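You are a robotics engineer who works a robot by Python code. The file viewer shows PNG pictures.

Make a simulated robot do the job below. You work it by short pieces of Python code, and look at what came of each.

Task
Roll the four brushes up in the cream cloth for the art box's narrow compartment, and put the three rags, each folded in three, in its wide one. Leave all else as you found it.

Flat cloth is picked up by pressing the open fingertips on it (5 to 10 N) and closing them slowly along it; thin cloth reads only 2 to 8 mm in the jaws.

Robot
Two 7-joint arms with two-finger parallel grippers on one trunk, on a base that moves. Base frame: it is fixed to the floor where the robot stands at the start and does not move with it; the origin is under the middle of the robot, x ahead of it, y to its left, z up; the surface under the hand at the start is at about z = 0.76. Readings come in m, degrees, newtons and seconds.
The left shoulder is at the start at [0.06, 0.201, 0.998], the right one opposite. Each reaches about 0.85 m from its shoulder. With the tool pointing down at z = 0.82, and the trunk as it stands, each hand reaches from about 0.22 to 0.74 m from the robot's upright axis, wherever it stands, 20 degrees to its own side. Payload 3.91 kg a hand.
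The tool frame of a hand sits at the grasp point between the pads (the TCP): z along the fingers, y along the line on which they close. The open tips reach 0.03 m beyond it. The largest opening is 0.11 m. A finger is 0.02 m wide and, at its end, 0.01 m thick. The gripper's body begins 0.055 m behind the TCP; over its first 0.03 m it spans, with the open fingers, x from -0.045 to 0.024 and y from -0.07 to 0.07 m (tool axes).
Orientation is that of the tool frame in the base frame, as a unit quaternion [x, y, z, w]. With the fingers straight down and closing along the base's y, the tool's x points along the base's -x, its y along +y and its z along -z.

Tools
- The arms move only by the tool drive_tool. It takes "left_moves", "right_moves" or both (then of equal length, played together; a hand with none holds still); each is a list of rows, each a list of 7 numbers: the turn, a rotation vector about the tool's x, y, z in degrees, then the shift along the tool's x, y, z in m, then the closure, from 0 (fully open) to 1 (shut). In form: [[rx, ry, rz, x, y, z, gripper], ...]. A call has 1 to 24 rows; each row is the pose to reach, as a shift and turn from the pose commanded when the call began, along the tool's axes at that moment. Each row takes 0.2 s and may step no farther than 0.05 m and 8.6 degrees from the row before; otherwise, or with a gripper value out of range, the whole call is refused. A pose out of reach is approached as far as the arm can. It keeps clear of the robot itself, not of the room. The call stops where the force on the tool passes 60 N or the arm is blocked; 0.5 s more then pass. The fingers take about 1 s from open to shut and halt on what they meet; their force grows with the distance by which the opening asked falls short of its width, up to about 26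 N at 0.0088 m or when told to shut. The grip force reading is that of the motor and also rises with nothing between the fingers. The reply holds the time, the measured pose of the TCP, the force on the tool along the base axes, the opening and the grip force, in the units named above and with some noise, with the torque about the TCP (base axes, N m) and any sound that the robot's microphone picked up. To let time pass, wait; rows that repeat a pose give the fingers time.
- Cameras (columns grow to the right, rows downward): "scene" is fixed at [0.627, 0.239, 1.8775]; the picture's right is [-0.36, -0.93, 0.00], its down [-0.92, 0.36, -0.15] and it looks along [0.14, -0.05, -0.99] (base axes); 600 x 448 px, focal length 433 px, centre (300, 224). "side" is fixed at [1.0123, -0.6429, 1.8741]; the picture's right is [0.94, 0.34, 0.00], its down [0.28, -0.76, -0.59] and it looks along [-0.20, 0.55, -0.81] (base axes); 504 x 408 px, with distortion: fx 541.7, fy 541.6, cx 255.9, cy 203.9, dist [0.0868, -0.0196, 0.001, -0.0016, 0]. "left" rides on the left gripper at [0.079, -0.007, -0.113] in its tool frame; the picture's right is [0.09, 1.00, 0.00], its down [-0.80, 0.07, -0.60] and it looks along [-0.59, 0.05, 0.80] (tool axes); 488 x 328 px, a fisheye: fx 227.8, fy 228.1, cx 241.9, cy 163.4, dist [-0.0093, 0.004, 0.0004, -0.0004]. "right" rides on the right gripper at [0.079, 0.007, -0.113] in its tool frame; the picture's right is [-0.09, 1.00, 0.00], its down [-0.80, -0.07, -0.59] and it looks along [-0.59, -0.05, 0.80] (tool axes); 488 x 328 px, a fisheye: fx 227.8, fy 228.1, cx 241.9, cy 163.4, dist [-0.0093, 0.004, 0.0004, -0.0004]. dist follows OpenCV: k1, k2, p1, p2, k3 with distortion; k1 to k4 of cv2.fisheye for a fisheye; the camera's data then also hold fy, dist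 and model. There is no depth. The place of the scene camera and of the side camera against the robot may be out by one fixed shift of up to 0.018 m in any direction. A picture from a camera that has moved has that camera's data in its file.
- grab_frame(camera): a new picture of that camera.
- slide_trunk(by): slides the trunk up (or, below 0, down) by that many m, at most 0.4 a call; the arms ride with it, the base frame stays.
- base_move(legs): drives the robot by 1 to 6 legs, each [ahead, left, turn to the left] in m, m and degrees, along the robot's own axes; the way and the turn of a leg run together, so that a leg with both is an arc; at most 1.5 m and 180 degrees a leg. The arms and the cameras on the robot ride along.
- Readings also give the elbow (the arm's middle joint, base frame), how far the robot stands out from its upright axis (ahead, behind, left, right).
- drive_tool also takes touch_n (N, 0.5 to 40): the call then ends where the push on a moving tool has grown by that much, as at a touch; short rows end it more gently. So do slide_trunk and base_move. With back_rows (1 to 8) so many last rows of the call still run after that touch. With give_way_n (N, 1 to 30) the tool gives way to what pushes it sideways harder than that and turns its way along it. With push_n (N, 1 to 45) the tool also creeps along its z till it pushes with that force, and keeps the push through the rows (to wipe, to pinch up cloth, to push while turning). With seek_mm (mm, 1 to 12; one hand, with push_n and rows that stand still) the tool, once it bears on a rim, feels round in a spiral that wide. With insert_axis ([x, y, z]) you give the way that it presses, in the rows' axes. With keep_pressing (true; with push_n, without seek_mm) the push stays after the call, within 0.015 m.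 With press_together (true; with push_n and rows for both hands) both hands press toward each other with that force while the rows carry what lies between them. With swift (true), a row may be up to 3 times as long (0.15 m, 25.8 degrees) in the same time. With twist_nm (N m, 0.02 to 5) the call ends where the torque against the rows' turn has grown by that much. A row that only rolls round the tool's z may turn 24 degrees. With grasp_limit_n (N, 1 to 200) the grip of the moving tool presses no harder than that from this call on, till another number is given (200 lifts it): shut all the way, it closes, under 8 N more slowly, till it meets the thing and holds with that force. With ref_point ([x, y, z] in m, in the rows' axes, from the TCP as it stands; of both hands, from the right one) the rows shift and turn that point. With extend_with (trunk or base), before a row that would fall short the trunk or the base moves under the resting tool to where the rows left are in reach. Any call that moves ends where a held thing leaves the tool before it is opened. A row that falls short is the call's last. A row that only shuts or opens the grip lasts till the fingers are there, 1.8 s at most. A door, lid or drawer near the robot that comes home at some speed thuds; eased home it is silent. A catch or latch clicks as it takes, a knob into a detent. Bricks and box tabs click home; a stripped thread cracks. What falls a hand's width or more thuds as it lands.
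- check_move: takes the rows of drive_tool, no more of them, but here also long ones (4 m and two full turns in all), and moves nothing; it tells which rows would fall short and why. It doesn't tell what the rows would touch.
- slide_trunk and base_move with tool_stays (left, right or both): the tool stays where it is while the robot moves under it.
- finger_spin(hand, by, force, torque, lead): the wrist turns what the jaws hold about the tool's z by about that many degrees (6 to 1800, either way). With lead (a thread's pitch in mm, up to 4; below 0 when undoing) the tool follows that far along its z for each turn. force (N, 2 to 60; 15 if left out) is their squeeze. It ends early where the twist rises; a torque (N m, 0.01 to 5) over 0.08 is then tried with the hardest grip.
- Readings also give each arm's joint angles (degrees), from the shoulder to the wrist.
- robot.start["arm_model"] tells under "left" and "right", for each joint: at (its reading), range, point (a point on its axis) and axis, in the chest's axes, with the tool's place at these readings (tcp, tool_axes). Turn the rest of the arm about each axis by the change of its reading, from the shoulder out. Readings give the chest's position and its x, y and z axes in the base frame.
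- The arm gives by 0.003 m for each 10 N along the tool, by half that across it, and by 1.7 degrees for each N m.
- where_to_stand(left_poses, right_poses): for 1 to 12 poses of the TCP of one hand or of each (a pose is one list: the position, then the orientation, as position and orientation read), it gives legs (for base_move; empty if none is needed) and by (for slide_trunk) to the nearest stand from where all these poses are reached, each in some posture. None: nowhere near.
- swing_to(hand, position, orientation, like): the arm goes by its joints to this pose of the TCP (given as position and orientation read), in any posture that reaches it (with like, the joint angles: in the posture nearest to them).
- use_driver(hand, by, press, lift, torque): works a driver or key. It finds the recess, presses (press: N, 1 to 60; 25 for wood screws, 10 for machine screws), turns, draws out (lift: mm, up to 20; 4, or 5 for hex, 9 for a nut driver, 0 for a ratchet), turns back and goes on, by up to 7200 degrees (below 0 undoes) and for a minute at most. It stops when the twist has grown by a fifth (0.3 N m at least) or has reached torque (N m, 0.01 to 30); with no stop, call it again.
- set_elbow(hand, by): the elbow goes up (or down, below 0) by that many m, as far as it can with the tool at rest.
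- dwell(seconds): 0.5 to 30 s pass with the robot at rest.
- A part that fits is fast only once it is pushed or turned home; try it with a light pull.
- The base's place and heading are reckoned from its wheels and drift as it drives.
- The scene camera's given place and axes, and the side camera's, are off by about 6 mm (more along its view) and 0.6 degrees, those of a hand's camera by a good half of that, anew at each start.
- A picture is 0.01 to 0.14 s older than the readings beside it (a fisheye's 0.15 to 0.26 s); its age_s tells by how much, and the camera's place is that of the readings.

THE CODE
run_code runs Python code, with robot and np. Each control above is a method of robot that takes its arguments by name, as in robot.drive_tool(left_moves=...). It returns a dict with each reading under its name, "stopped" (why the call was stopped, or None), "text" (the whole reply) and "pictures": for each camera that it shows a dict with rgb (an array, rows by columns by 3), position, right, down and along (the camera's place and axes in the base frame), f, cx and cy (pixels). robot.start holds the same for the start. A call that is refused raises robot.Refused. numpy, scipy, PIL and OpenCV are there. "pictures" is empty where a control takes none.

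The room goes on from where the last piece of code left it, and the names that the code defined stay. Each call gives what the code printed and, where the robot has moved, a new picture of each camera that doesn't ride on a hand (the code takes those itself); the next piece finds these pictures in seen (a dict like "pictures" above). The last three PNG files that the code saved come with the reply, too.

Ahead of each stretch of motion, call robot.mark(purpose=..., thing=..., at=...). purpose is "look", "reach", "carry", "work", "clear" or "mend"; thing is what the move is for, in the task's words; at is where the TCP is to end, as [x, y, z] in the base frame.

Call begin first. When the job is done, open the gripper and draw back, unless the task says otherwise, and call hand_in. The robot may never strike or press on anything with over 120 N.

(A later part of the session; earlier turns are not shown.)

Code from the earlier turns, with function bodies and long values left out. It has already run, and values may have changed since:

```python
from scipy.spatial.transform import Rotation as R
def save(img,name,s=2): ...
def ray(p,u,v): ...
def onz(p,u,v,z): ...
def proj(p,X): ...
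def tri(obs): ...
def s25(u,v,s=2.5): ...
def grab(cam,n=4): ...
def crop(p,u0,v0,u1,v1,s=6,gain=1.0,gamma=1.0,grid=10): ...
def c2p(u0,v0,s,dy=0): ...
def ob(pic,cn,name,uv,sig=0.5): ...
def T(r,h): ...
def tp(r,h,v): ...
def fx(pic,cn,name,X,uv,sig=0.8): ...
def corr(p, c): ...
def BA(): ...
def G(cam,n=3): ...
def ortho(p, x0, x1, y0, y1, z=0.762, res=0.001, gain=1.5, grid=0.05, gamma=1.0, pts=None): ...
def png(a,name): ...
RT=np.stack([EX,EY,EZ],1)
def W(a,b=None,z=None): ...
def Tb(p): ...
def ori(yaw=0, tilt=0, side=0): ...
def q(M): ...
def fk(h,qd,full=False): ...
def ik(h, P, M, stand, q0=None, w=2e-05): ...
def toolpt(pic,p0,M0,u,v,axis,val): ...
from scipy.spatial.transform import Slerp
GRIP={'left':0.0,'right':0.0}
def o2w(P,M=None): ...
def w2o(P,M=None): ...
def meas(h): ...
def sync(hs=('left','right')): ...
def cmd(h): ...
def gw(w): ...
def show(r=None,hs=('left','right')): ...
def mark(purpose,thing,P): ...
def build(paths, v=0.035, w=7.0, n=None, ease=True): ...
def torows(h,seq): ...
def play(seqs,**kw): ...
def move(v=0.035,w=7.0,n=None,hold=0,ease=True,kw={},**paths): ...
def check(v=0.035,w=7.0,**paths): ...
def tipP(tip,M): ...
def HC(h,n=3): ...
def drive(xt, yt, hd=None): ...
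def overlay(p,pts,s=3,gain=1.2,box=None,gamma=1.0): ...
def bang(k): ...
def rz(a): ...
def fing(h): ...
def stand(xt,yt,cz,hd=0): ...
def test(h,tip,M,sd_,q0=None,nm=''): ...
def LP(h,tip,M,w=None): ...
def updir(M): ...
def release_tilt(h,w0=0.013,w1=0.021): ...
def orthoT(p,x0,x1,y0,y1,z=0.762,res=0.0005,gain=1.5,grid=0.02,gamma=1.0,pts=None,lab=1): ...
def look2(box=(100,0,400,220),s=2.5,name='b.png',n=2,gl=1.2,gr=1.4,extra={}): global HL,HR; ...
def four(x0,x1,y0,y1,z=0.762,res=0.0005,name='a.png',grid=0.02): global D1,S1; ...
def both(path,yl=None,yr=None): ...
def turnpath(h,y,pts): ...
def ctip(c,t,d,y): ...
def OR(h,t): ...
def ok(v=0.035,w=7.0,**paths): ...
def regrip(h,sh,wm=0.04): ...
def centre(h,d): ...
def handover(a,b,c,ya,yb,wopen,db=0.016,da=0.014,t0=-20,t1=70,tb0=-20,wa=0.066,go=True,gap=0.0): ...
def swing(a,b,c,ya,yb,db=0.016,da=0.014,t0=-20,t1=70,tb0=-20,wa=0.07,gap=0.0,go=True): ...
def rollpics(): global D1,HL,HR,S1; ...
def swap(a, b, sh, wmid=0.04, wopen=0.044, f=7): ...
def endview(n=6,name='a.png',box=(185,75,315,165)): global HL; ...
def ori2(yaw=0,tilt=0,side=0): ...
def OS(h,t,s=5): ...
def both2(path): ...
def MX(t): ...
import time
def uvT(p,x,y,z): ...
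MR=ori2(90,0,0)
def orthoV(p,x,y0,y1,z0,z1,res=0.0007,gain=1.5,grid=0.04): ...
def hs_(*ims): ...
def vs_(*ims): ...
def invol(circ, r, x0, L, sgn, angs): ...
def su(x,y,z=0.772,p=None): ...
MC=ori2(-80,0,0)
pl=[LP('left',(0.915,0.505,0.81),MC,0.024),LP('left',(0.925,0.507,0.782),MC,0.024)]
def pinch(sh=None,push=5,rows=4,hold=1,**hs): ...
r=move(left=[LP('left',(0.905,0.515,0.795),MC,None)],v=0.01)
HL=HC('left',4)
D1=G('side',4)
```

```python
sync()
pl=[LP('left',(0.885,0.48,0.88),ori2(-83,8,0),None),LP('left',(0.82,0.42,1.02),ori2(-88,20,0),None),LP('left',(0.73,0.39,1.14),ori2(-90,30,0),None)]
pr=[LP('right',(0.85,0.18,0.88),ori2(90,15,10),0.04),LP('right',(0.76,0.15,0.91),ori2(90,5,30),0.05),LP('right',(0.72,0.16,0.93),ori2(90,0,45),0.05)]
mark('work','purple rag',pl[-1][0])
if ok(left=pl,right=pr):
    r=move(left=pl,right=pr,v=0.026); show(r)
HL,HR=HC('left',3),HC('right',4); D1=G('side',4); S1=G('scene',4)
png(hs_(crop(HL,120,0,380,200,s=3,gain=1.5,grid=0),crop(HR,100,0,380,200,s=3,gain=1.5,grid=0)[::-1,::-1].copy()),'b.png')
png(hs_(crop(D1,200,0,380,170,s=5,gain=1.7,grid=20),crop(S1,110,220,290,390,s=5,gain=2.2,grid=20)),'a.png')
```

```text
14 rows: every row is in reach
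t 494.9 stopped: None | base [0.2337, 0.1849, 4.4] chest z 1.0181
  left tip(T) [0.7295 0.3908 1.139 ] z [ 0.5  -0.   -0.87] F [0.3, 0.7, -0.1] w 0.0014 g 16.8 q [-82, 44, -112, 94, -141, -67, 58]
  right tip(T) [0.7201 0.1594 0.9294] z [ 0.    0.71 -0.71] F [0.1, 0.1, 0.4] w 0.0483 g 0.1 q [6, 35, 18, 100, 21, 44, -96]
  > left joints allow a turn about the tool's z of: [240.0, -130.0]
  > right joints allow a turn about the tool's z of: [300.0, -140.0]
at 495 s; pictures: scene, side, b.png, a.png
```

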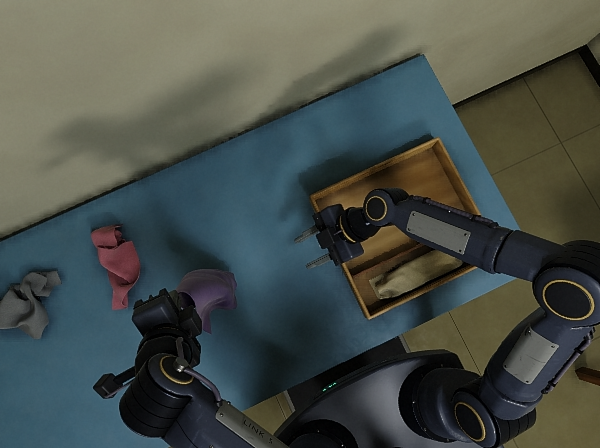

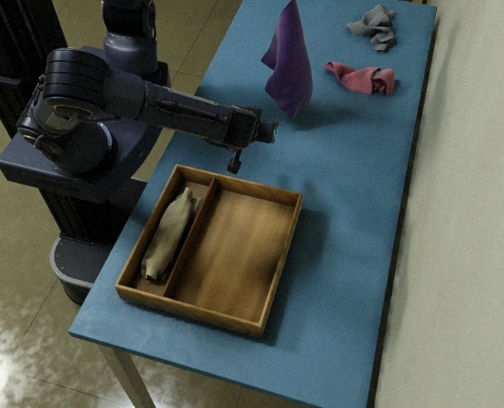

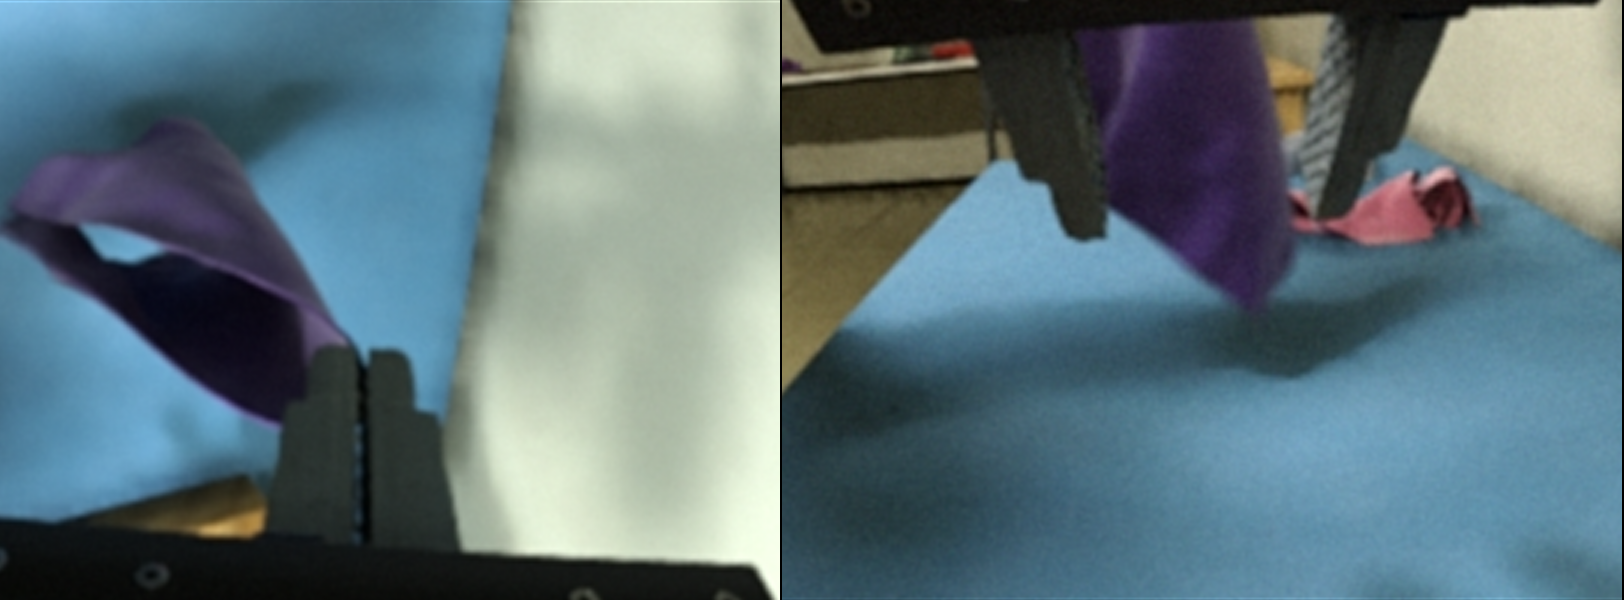

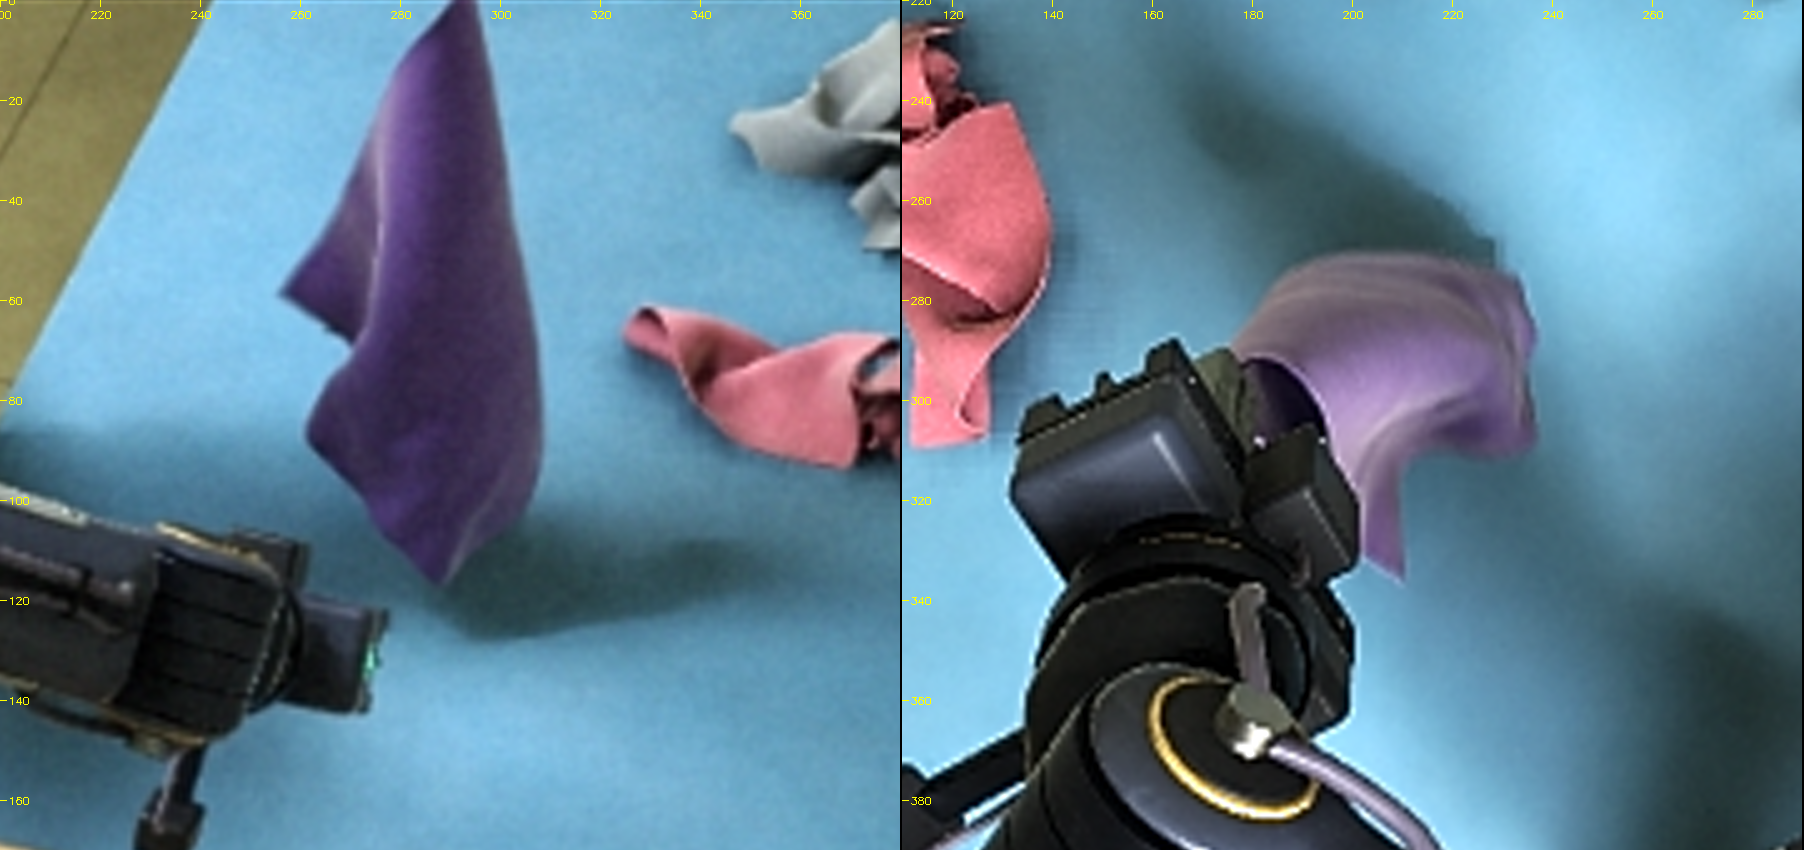

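```python
tipL=Tb(meas('left')[0]+0.03*meas('left')[1][:,2]); print(tipL)
for nm,obs in dict(a=[(D1,255.5,58.5),(S1,210,336)],b=[(D1,261,87),(S1,210,336)],c=[(D1,261,87),(S1,236,307)],low=[(D1,288,117),(HR,223,97)]).items():
    X,e=tri(obs); X=Tb(X); print(nm,X.round(4),e,'dist',np.linalg.norm(X-tipL).round(3),'in HL',np.ravel(proj(HL,W(*X))).round(0),'in HR',np.ravel(proj(HR,W(*X))).round(0))
png(crop(HL,90,20,260,160,s=7,gain=2,gamma=.7,grid=10),'b.png')
D1=G('side',12)
png(crop(D1,245,0,320,125,s=8,gain=2.2,gamma=.8,grid=10),'a.png')
```

```text
[0.72947891 0.39084655 1.13900204]
a [0.6378 0.4037 0.9193] [0.0054, 0.0054] dist 0.238 in HL [107.  68.] in HR [294. 163.]
b [0.6412 0.4332 0.7953] [0.0014, 0.0014] dist 0.357 in HL [109.  41.] in HR [283. 106.]
c [0.6718 0.3353 0.8879] [0.0041, 0.0041] dist 0.264 in HL [132. 100.] in HR [277. 138.]
low [0.7497 0.3125 0.8224] [0.0008, 0.0008] dist 0.327 in HL [168.  94.] in HR [223.  97.]
at 498 s; pictures: b.png, a.png
```

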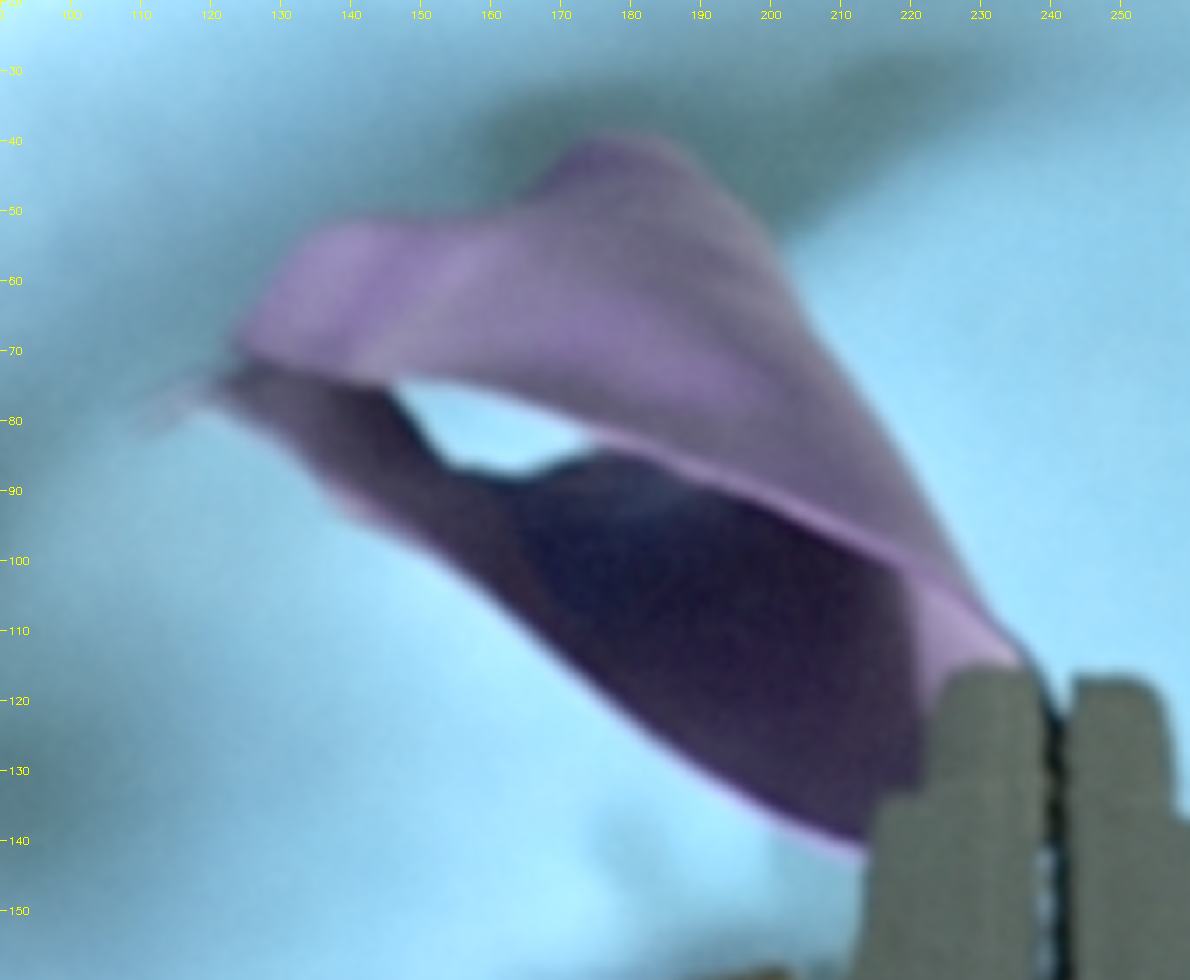

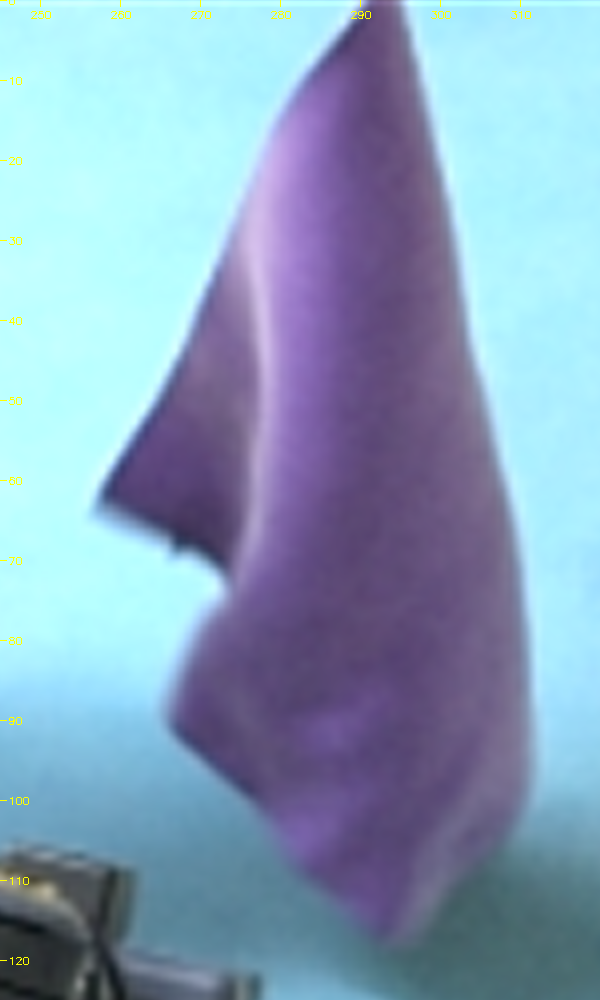

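```python
HL,HR=HC('left',3),HC('right',3); D1=G('side',4); S1=G('scene',4)
png(hs_(crop(HL,90,20,260,160,s=5,gain=2,gamma=.7,grid=10),crop(HR,200,70,340,200,s=5.4,gain=2,gamma=.7,grid=10)),'b.png')
png(hs_(crop(D1,245,0,320,125,s=7,gain=2.2,gamma=.8,grid=10),crop(S1,160,260,250,350,s=9,gain=2.4,gamma=.8,grid=10)),'a.png')
```

```text
at 501 s; pictures: b.png, a.png
```

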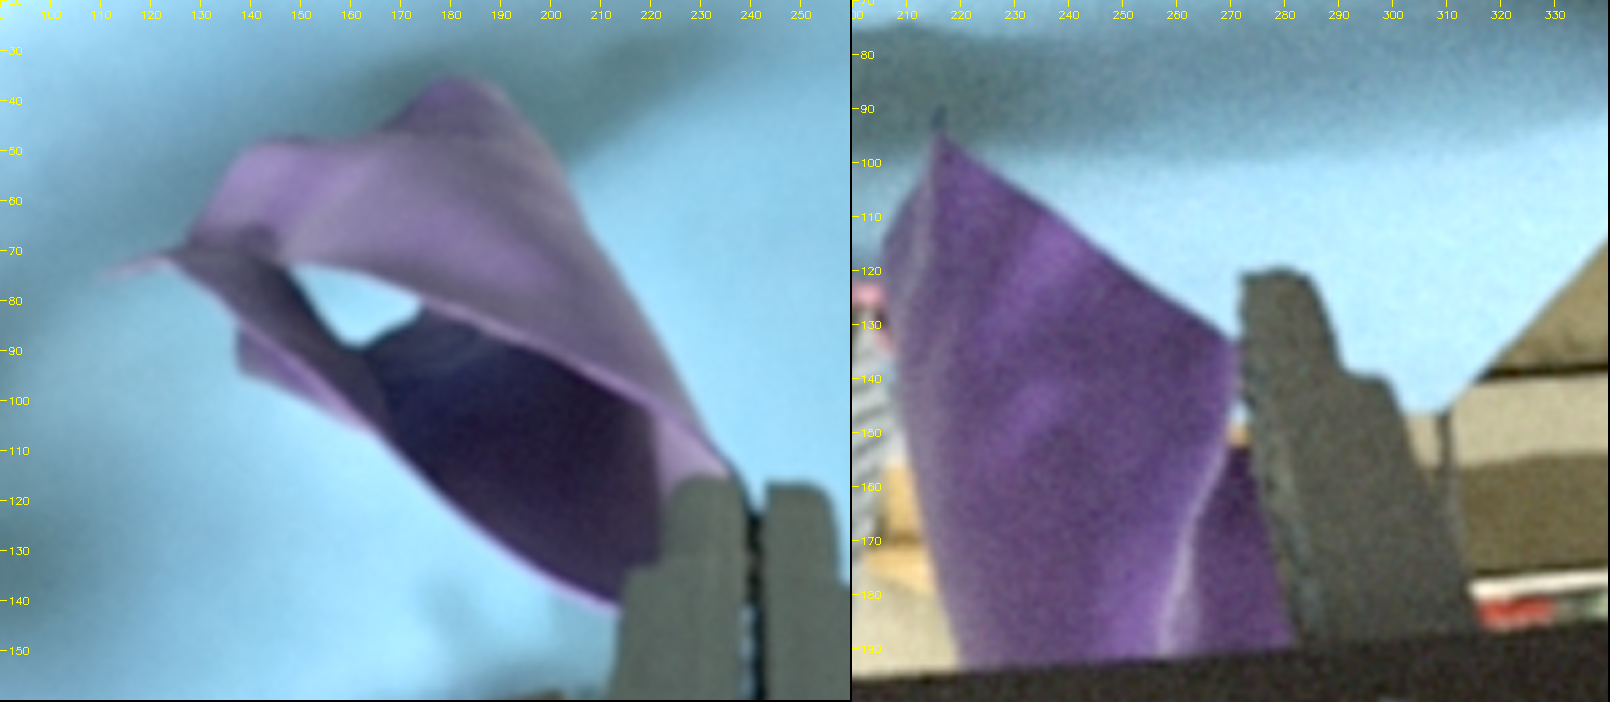

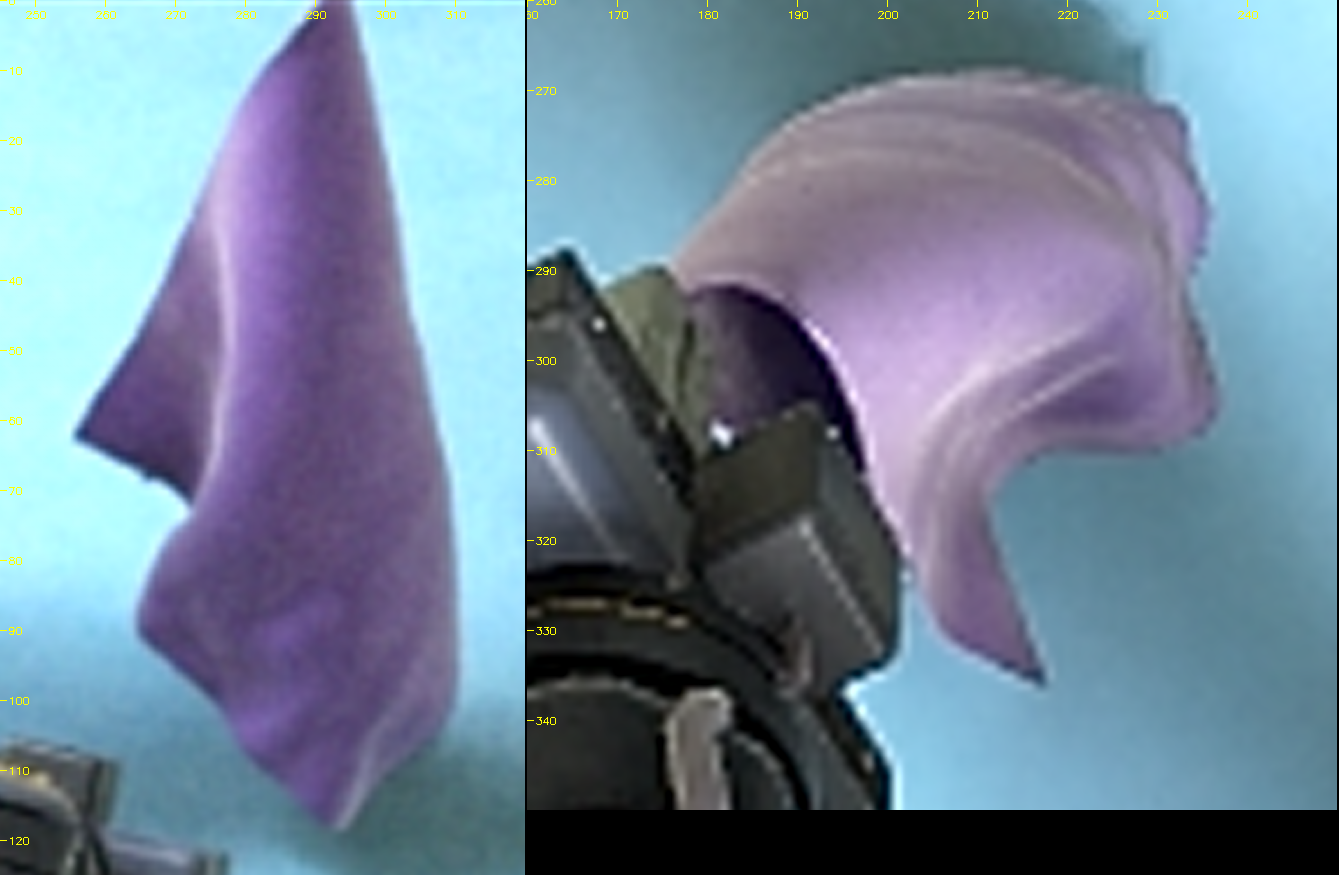

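```python
for nm,obs in dict(a=[(D1,255.5,62.5),(S1,217.5,336),(HL,109,75)],a2=[(D1,255.5,62.5),(S1,217.5,336)],a3=[(D1,255.5,62.5),(HL,109,75)],other=[(D1,266,69),(HL,141,65.5)],edge=[(D1,263.5,50),(HL,122,72)],edge2=[(D1,263.5,50),(S1,206,330)],low=[(D1,293.5,118.5),(HR,216,94)],bul=[(D1,264.5,89),(HR,272,134)]).items():
    X,e=tri(obs); X=Tb(X); print(nm,X.round(4),e,'dist',np.linalg.norm(X-tipL).round(3))
HL2=HC('left',1); D2=G('side',1); S2=G('scene',1)
png(hs_(crop(HL2,90,20,260,160,s=4,gain=2,gamma=.7,grid=10),crop(D2,245,0,320,125,s=5,gain=2.2,gamma=.8,grid=10),crop(S2,160,260,250,350,s=6,gain=2.4,gamma=.8,grid=10)),'a.png')
```

```text
a [0.6371 0.3917 0.9148] [0.0013, 0.001, 0.002] dist 0.242
a2 [0.6359 0.3924 0.914 ] [0.0004, 0.0004] dist 0.244
a3 [0.6376 0.3913 0.9149] [0.0016, 0.0016] dist 0.242
other [0.678  0.3916 0.9036] [0.0126, 0.0126] dist 0.241
edge [0.6567 0.4001 0.9529] [0.0017, 0.0017] dist 0.2
edge2 [0.6562 0.4003 0.953 ] [0.0012, 0.0012] dist 0.2
low [0.7626 0.3238 0.81  ] [0.0011, 0.0011] dist 0.337
bul [0.6785 0.335  0.8819] [0.0012, 0.0012] dist 0.268
at 501 s; pictures: a.png
```

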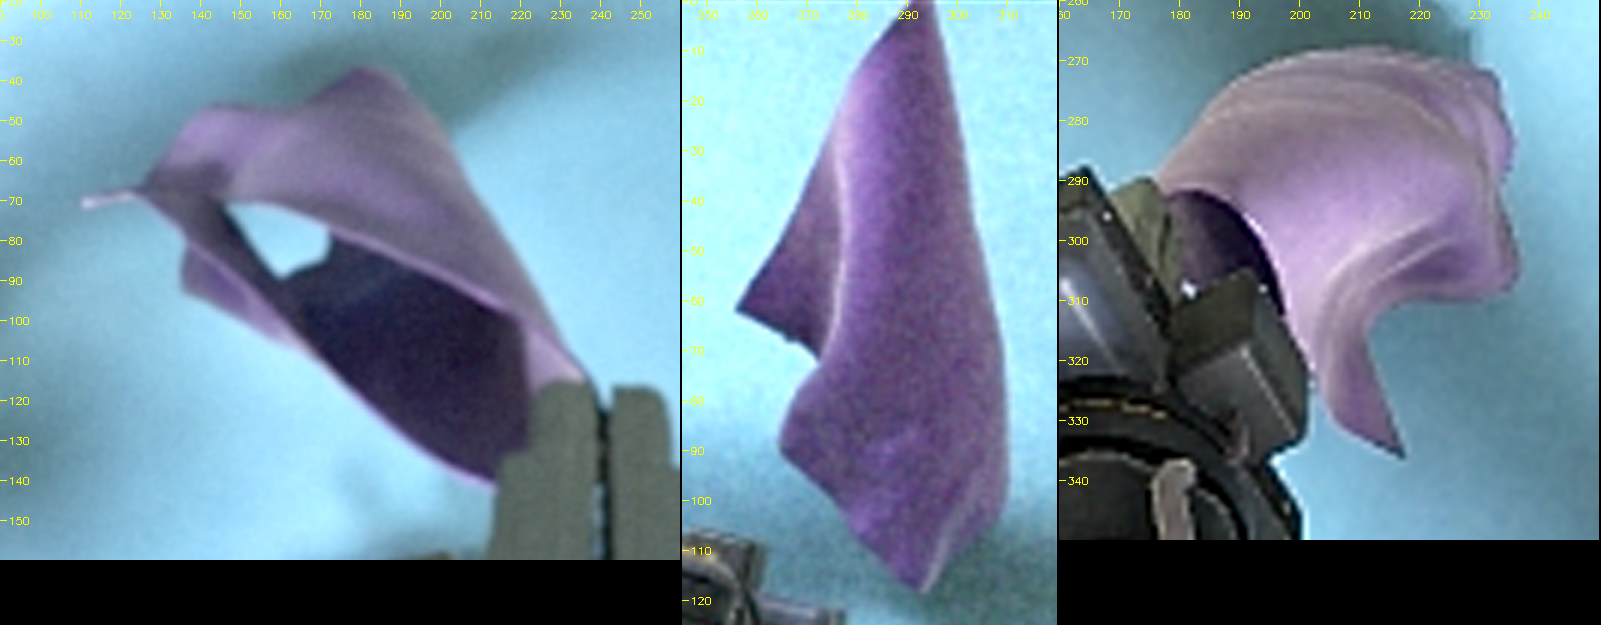

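```python
sync()
Mh=rz(40)@ori2(-90,30,0); Ma=rz(52)@ori2(0,55,0)
a_=np.array([0.7285,0.251,0.915]); f_=Tb(Ma[:,2]); print(f_)
pl=[LP('left',(0.80,0.31,1.139),Mh,None)]; pr=[LP('right',tuple(a_-0.09*f_),Ma,0.045)]
mark('reach','purple rag',pr[-1][0])
if ok(left=pl,right=pr):
    r=move(left=pl,right=pr,v=0.012,w=4); show(r)
```

```text
[ 0.50432036  0.64550062 -0.57357644]
7 rows: every row is in reach
t 504.1 stopped: None | base [0.2337, 0.1849, 4.4] chest z 1.0185
  left tip(T) [0.7992 0.3101 1.1398] z [ 0.39  0.32 -0.86] F [0.2, 0.6, 0.3] w 0.0014 g 16.3 q [-67, 68, -111, 70, -136, -82, 110]
  right tip(T) [0.6828 0.1923 0.9668] z [ 0.5   0.65 -0.58] F [-0.2, 0.2, 0.0] w 0.0454 g 0.2 q [25, 29, 54, 129, 54, -12, -98]
  > left joints allow a turn about the tool's z of: [290.0, -70.0]
  > right joints allow a turn about the tool's z of: [330.0, -210.0]
at 504 s; pictures: scene, side
```

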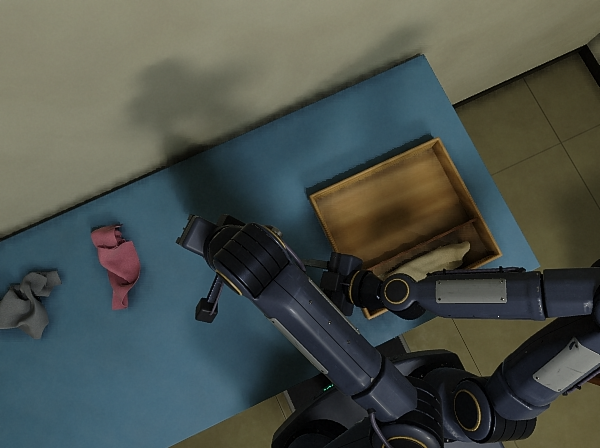

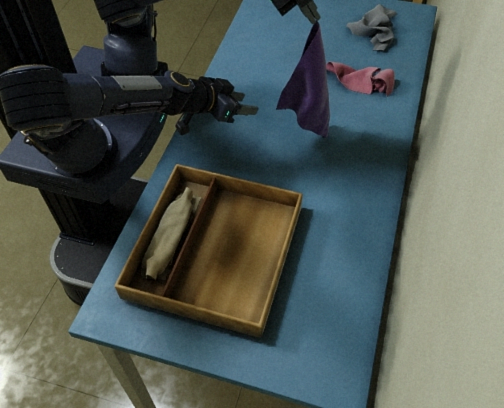

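```python
time.sleep(2.3)
HL,HR=HC('left',1),HC('right',1); D1=G('side',2)
png(hs_(crop(HL,80,20,260,160,s=4.5,gain=2,gamma=.7,grid=10),crop(HR,170,60,310,200,s=4.5,gain=2,gamma=.7,grid=10)),'b.png')
png(crop(D1,225,10,345,145,s=6,gain=2.2,gamma=.8,grid=10),'a.png')
```

```text
at 506 s; pictures: b.png, a.png
```

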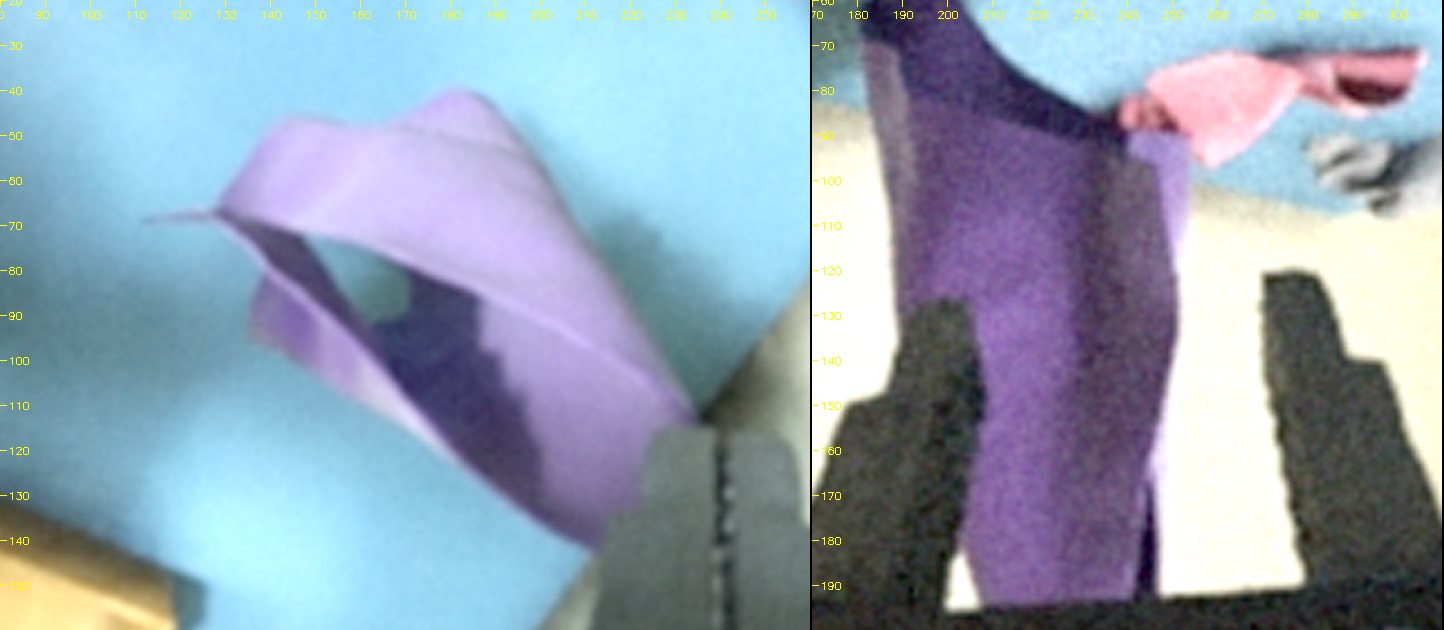

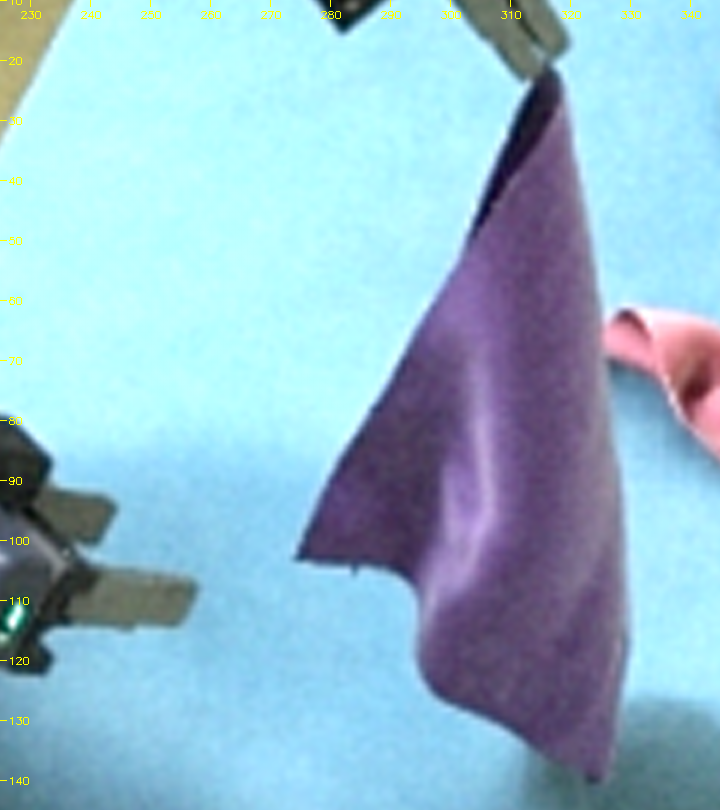

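```python
for nm,obs in dict(a=[(D1,274,103),(HL,112,69),(HR,246,98)],a2=[(D1,274,103),(HR,246,98)],a3=[(HL,112,69),(HR,246,98)],o=[(D1,284,105.5),(HL,128,66),(HR,240.5,90)],o2=[(HL,128,66),(HR,240.5,90)]).items():
    X,e=tri(obs); print(nm,Tb(X).round(4),e,'tool',(meas('right')[1].T@(X-meas('right')[0])-[0,0,0.03]).round(4))
time.sleep(2.3)
HL,HR=HC('left',1),HC('right',3); D1=G('side',2)
png(hs_(crop(HL,100,40,170,110,s=9,gain=1.6,gamma=.8,grid=10),crop(HR,210,70,280,140,s=9,gain=2,gamma=.7,grid=10),crop(D1,260,80,310,130,s=10,gain=2.2,gamma=.8,grid=10)),'b.png')
```

```text
a [0.7264 0.2617 0.9153] [0.0041, 0.0032, 0.0021] tool [-0.0048  0.0078  0.0963]
a2 [0.7239 0.256  0.9181] [0.0009, 0.0009] tool [-0.0037  0.0063  0.0899]
a3 [0.7287 0.264  0.9163] [0.0006, 0.0006] tool [-0.0074  0.0074  0.0985]
o [0.7477 0.2768 0.8983] [0.0029, 0.0024, 0.0013] tool [-5.200e-03  1.000e-04  1.266e-01]
o2 [0.7492 0.2784 0.899 ] [0.0007, 0.0007] tool [-0.0071 -0.      0.1279]
at 506 s; pictures: b.png
```

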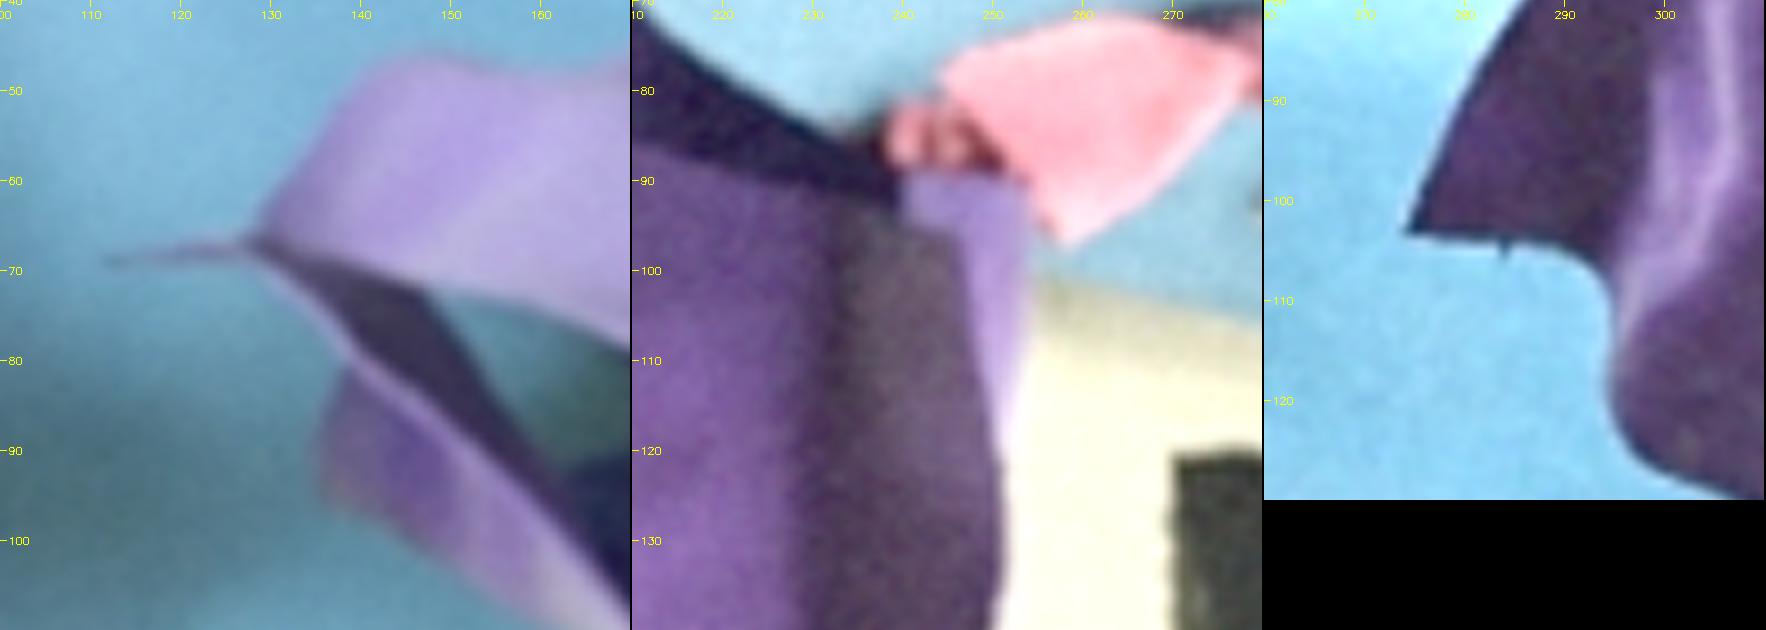

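```python
sync()
X,e=tri([(HL,111,69),(HR,246.3,96)]); P,M=meas('right'); c=M.T@(X-P)-[0,0,0.03]; print(c,e)
Pg=P+M@(c+[-0.008,-0.002,0.015])
mark('reach','purple rag',Pg)
r=move(right=[(Pg-0.04*M[:,2],M,0.032),(Pg,M,0.030)],v=[0.018,0.012]); 
HR=HC('right',1); D1=G('side',1)
r=move(right=[(None,None,0.0)],n=1,kw=dict(grasp_limit_n=200)); show(r)
HR2=HC('right',2); HL=HC('left',2); D2=G('side',2)
png(hs_(crop(HR,190,70,290,170,s=5,gain=2,gamma=.7,grid=10),crop(HR2,190,70,290,170,s=5,gain=2,gamma=.7,grid=10),crop(HL,80,30,180,130,s=5,gain=1.6,gamma=.8,grid=10)),'b.png')
png(crop(D2,225,10,345,145,s=5,gain=2.2,gamma=.8,grid=10),'a.png')
```

```text
[-0.00498044  0.00785559  0.09830941] [0.0005, 0.0005]
t 508.9 stopped: None | base [0.2337, 0.1849, 4.4] chest z 1.0183
  left tip(T) [0.7992 0.3105 1.1398] z [ 0.39  0.32 -0.86] F [0.1, 0.8, -0.1] w 0.0014 g 17.2 q [-67, 68, -111, 70, -136, -82, 110]
  right tip(T) [0.7397 0.2762 0.9126] z [ 0.5   0.65 -0.57] F [-0.1, 0.1, 0.1] w 0.0019 g 26.1 q [10, 53, 48, 115, 48, -25, -100]
  > right joints allow a turn about the tool's z of: [330.0, -200.0]
at 509 s; pictures: scene, side, b.png, a.png
```

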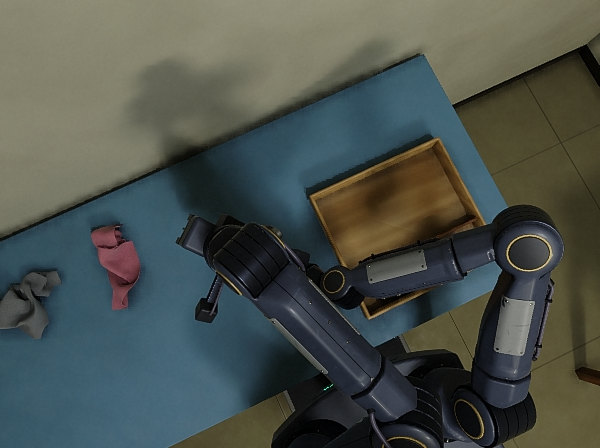

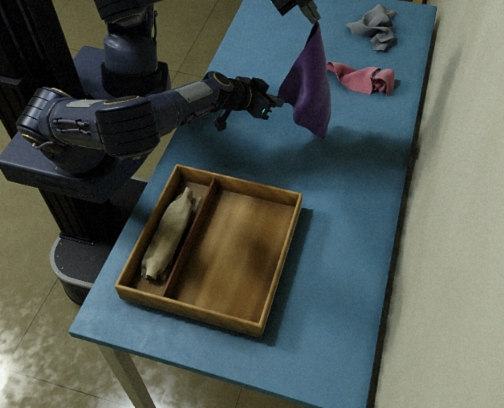

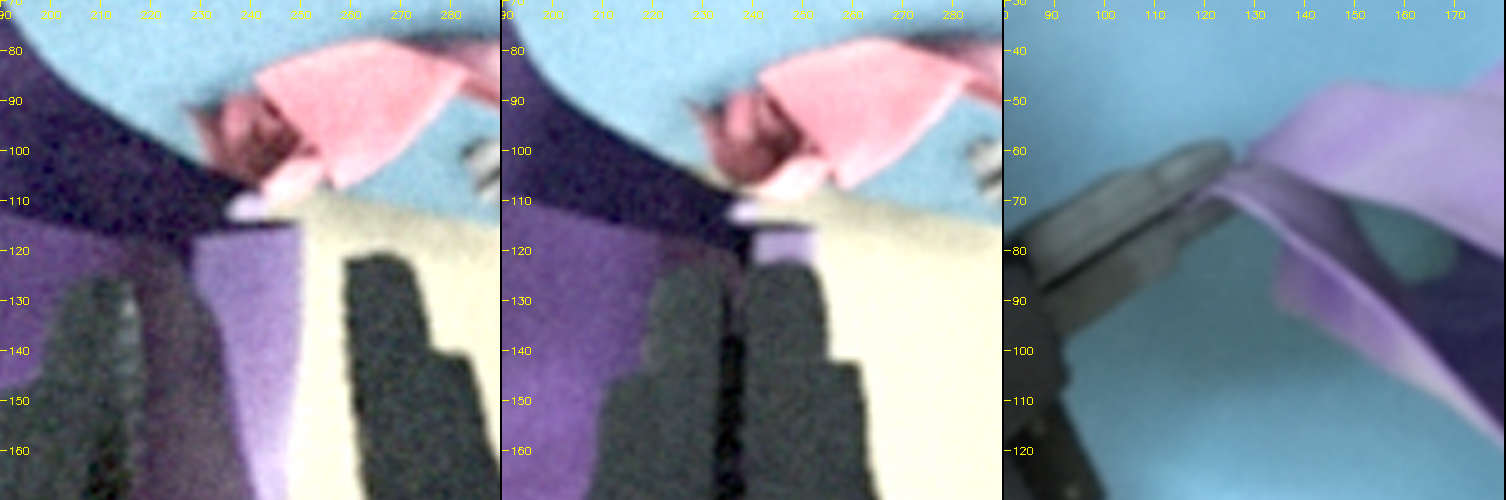

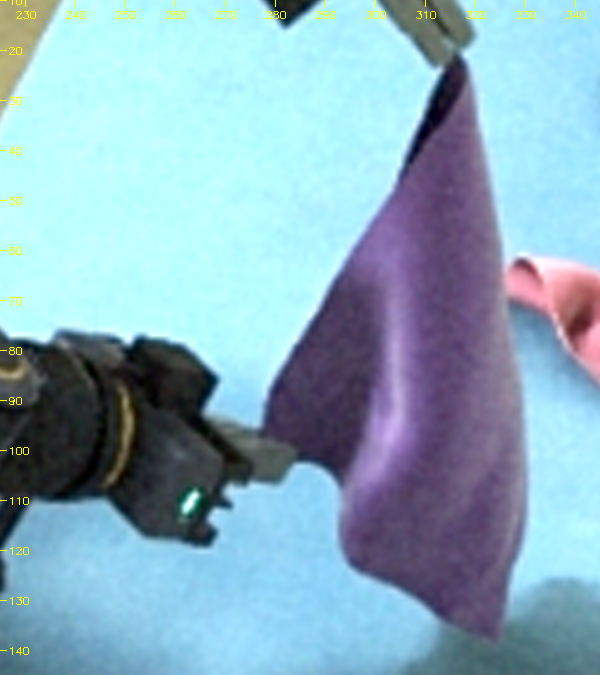

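```python
def tipT(h,m=True):
    P,M=(meas(h) if m else cmd(h)); return Tb(P+0.03*M[:,2])
def level(mids,us,sp,ML1,MR1):
    # swing the held edge from where it is to lie along y'
    tl,tr=tipT('left'),tipT('right'); d0=(tl-tr)/np.linalg.norm(tl-tr); s0=np.linalg.norm(tl-tr); ax=np.cross(d0,[0,1,0]); an=np.arccos(d0[1]); ax/=np.linalg.norm(ax)
    SL=Slerp([0,1],R.from_matrix([cmd('left')[1],ML1])); SR=Slerp([0,1],R.from_matrix([cmd('right')[1],MR1])); pl=[];pr=[]
    for m,u in zip(mids,us):
        d=R.from_rotvec(ax*an*u).apply(d0); s=min(s0,sp)-0.004*np.sin(np.pi*u)+(sp-min(s0,sp))*u
        pl.append(LP('left',tuple(np.array(m)+d*s/2),SL(u).as_matrix(),None)); pr.append(LP('right',tuple(np.array(m)-d*s/2),SR(u).as_matrix(),None))
    return pl,pr
sync()
pl,pr=level([(0.77,0.265,1.05),(0.77,0.22,1.075),(0.77,0.15,1.095),(0.78,0.04,1.10),(0.79,-0.10,1.10)],[0.25,0.5,0.8,1,1],0.236,ori2(-90,20,0),ori2(90,20,0))
mark('carry','purple rag',pl[-1][0])
if ok(left=pl,right=pr):
    r=move(left=pl,right=pr,v=0.022,w=6); show(r)
    time.sleep(1)
    look2(box=(60,0,440,220),s=2,gl=1.5,gr=1.7)
    D1=G('side',2); png(crop(D1,150,60,380,330,s=3.5,gain=1.8,gamma=.8,grid=20),'a.png')
```

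```text
17 rows: every row is in reach
t 516.0 stopped: None | base [0.2337, 0.1849, 4.4] chest z 1.0178
  left tip(T) [0.7905 0.0173 1.1001] z [ 0.34  0.   -0.94] F [0.2, 0.5, 0.0] w 0.0014 g 16.7 q [-66, 73, -89, 38, -127, -92, 110]
  right tip(T) [ 0.789  -0.2196  1.0978] z [ 0.34  0.01 -0.94] F [0.3, 0.3, 0.0] w 0.0019 g 26.2 q [-22, 21, -48, 69, 5, 70, -114]
  > left joints allow a turn about the tool's z of: [290.0, -60.0]
  > right joints allow a turn about the tool's z of: [230.0, -60.0]
at 518 s; pictures: scene, side, b.png, a.png
```

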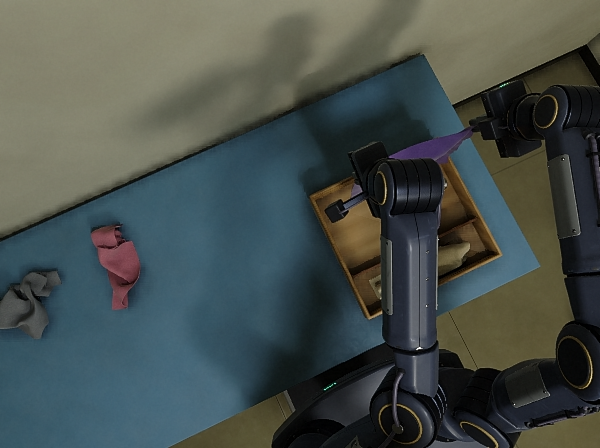

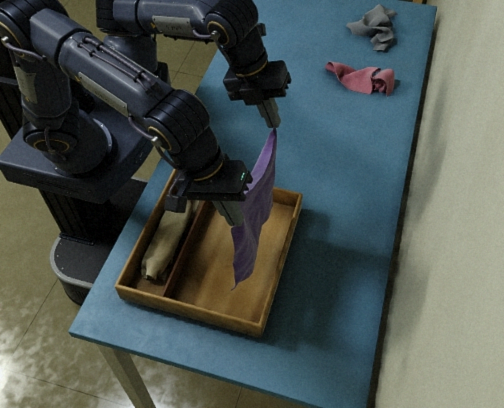

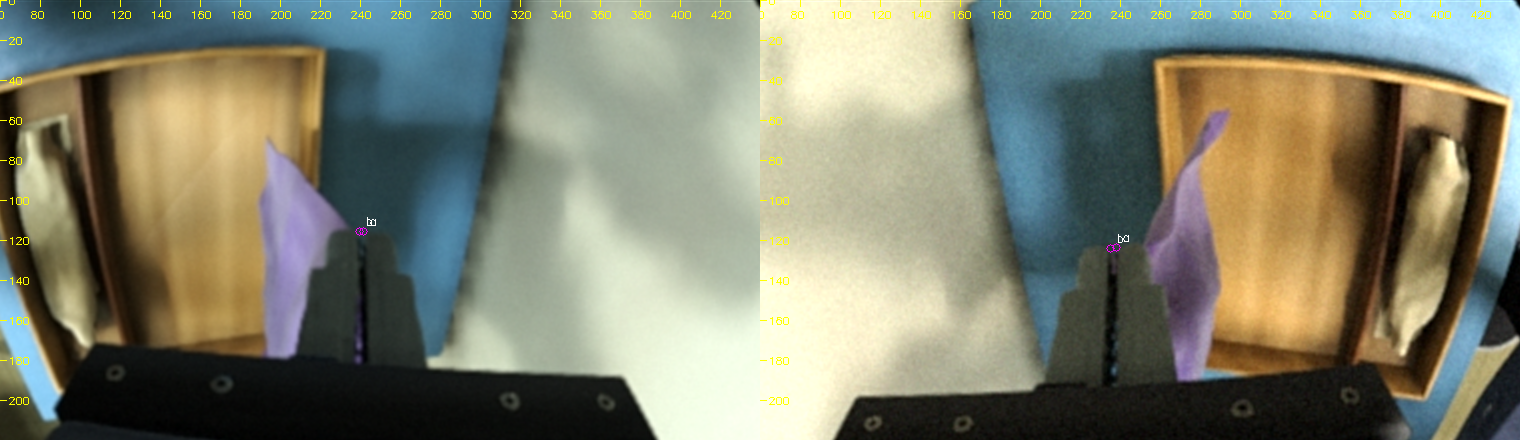

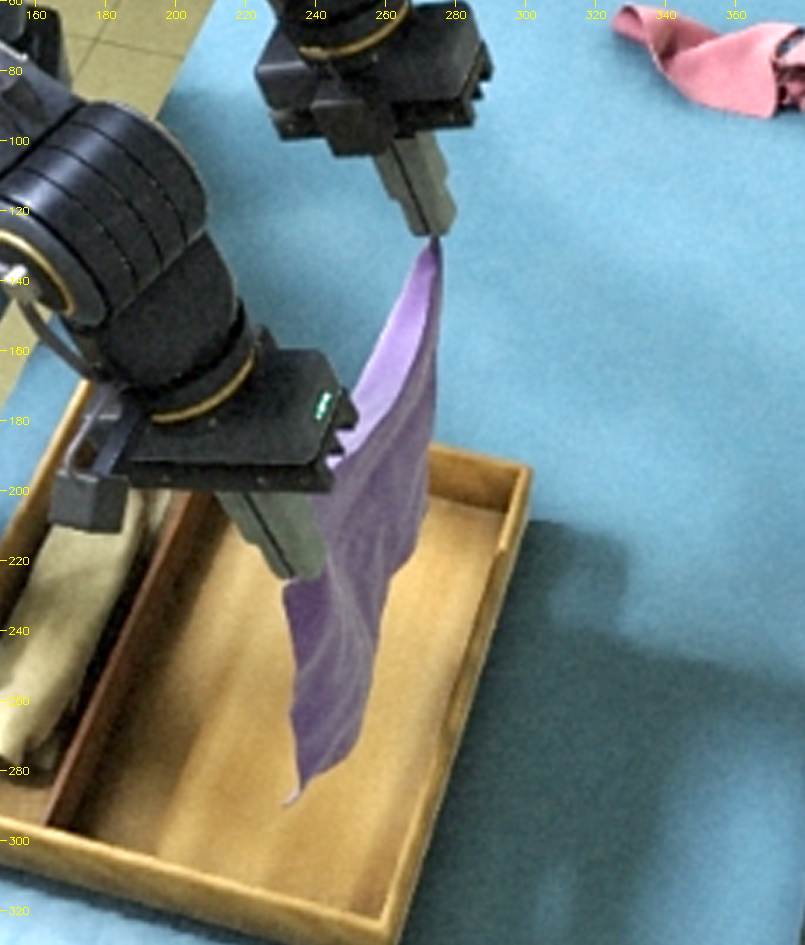

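```python
sync()
Ml20,Mr20=ori2(-90,20,0),ori2(90,20,0)
r=move(left=[LP('left',(0.79,0.026,1.10),Ml20,None)],right=[LP('right',(0.79,-0.226,1.10),Mr20,None)],n=5,ease=False,kw=dict(touch_n=1.5)); show(r)
print('spacing',np.linalg.norm(tipT('left')-tipT('right')))
time.sleep(2.3)
HL,HR=HC('left',2),HC('right',2); D1=G('side',2); S1=G('scene',2)
png(hs_(crop(HL,160,50,260,190,s=5,gain=1.5,grid=10),crop(HR,230,40,330,190,s=5,gain=1.7,grid=10),crop(D1,210,120,300,310,s=4.2,gain=1.8,gamma=.8,grid=10)),'b.png')
png(crop(S1,330,100,500,220,s=6,gain=2.2,gamma=.8,grid=10),'a.png')
```

```text
t 520.0 stopped: None | base [0.2337, 0.1849, 4.4] chest z 1.0178
  left tip(T) [0.7898 0.0258 1.1003] z [ 0.34 -0.   -0.94] F [0.2, -0.1, 0.4] w 0.0014 g 16.9 q [-67, 73, -89, 41, -128, -91, 108]
  right tip(T) [ 0.7904 -0.2257  1.1006] z [ 0.35  0.   -0.94] F [0.1, 0.6, -0.2] w 0.0019 g 25.9 q [-21, 21, -48, 68, 6, 70, -115]
  > left joints allow a turn about the tool's z of: [290.0, -60.0]
  > right joints allow a turn about the tool's z of: [230.0, -60.0]
spacing 0.25149987203831337
at 520 s; pictures: scene, side, b.png, a.png
```

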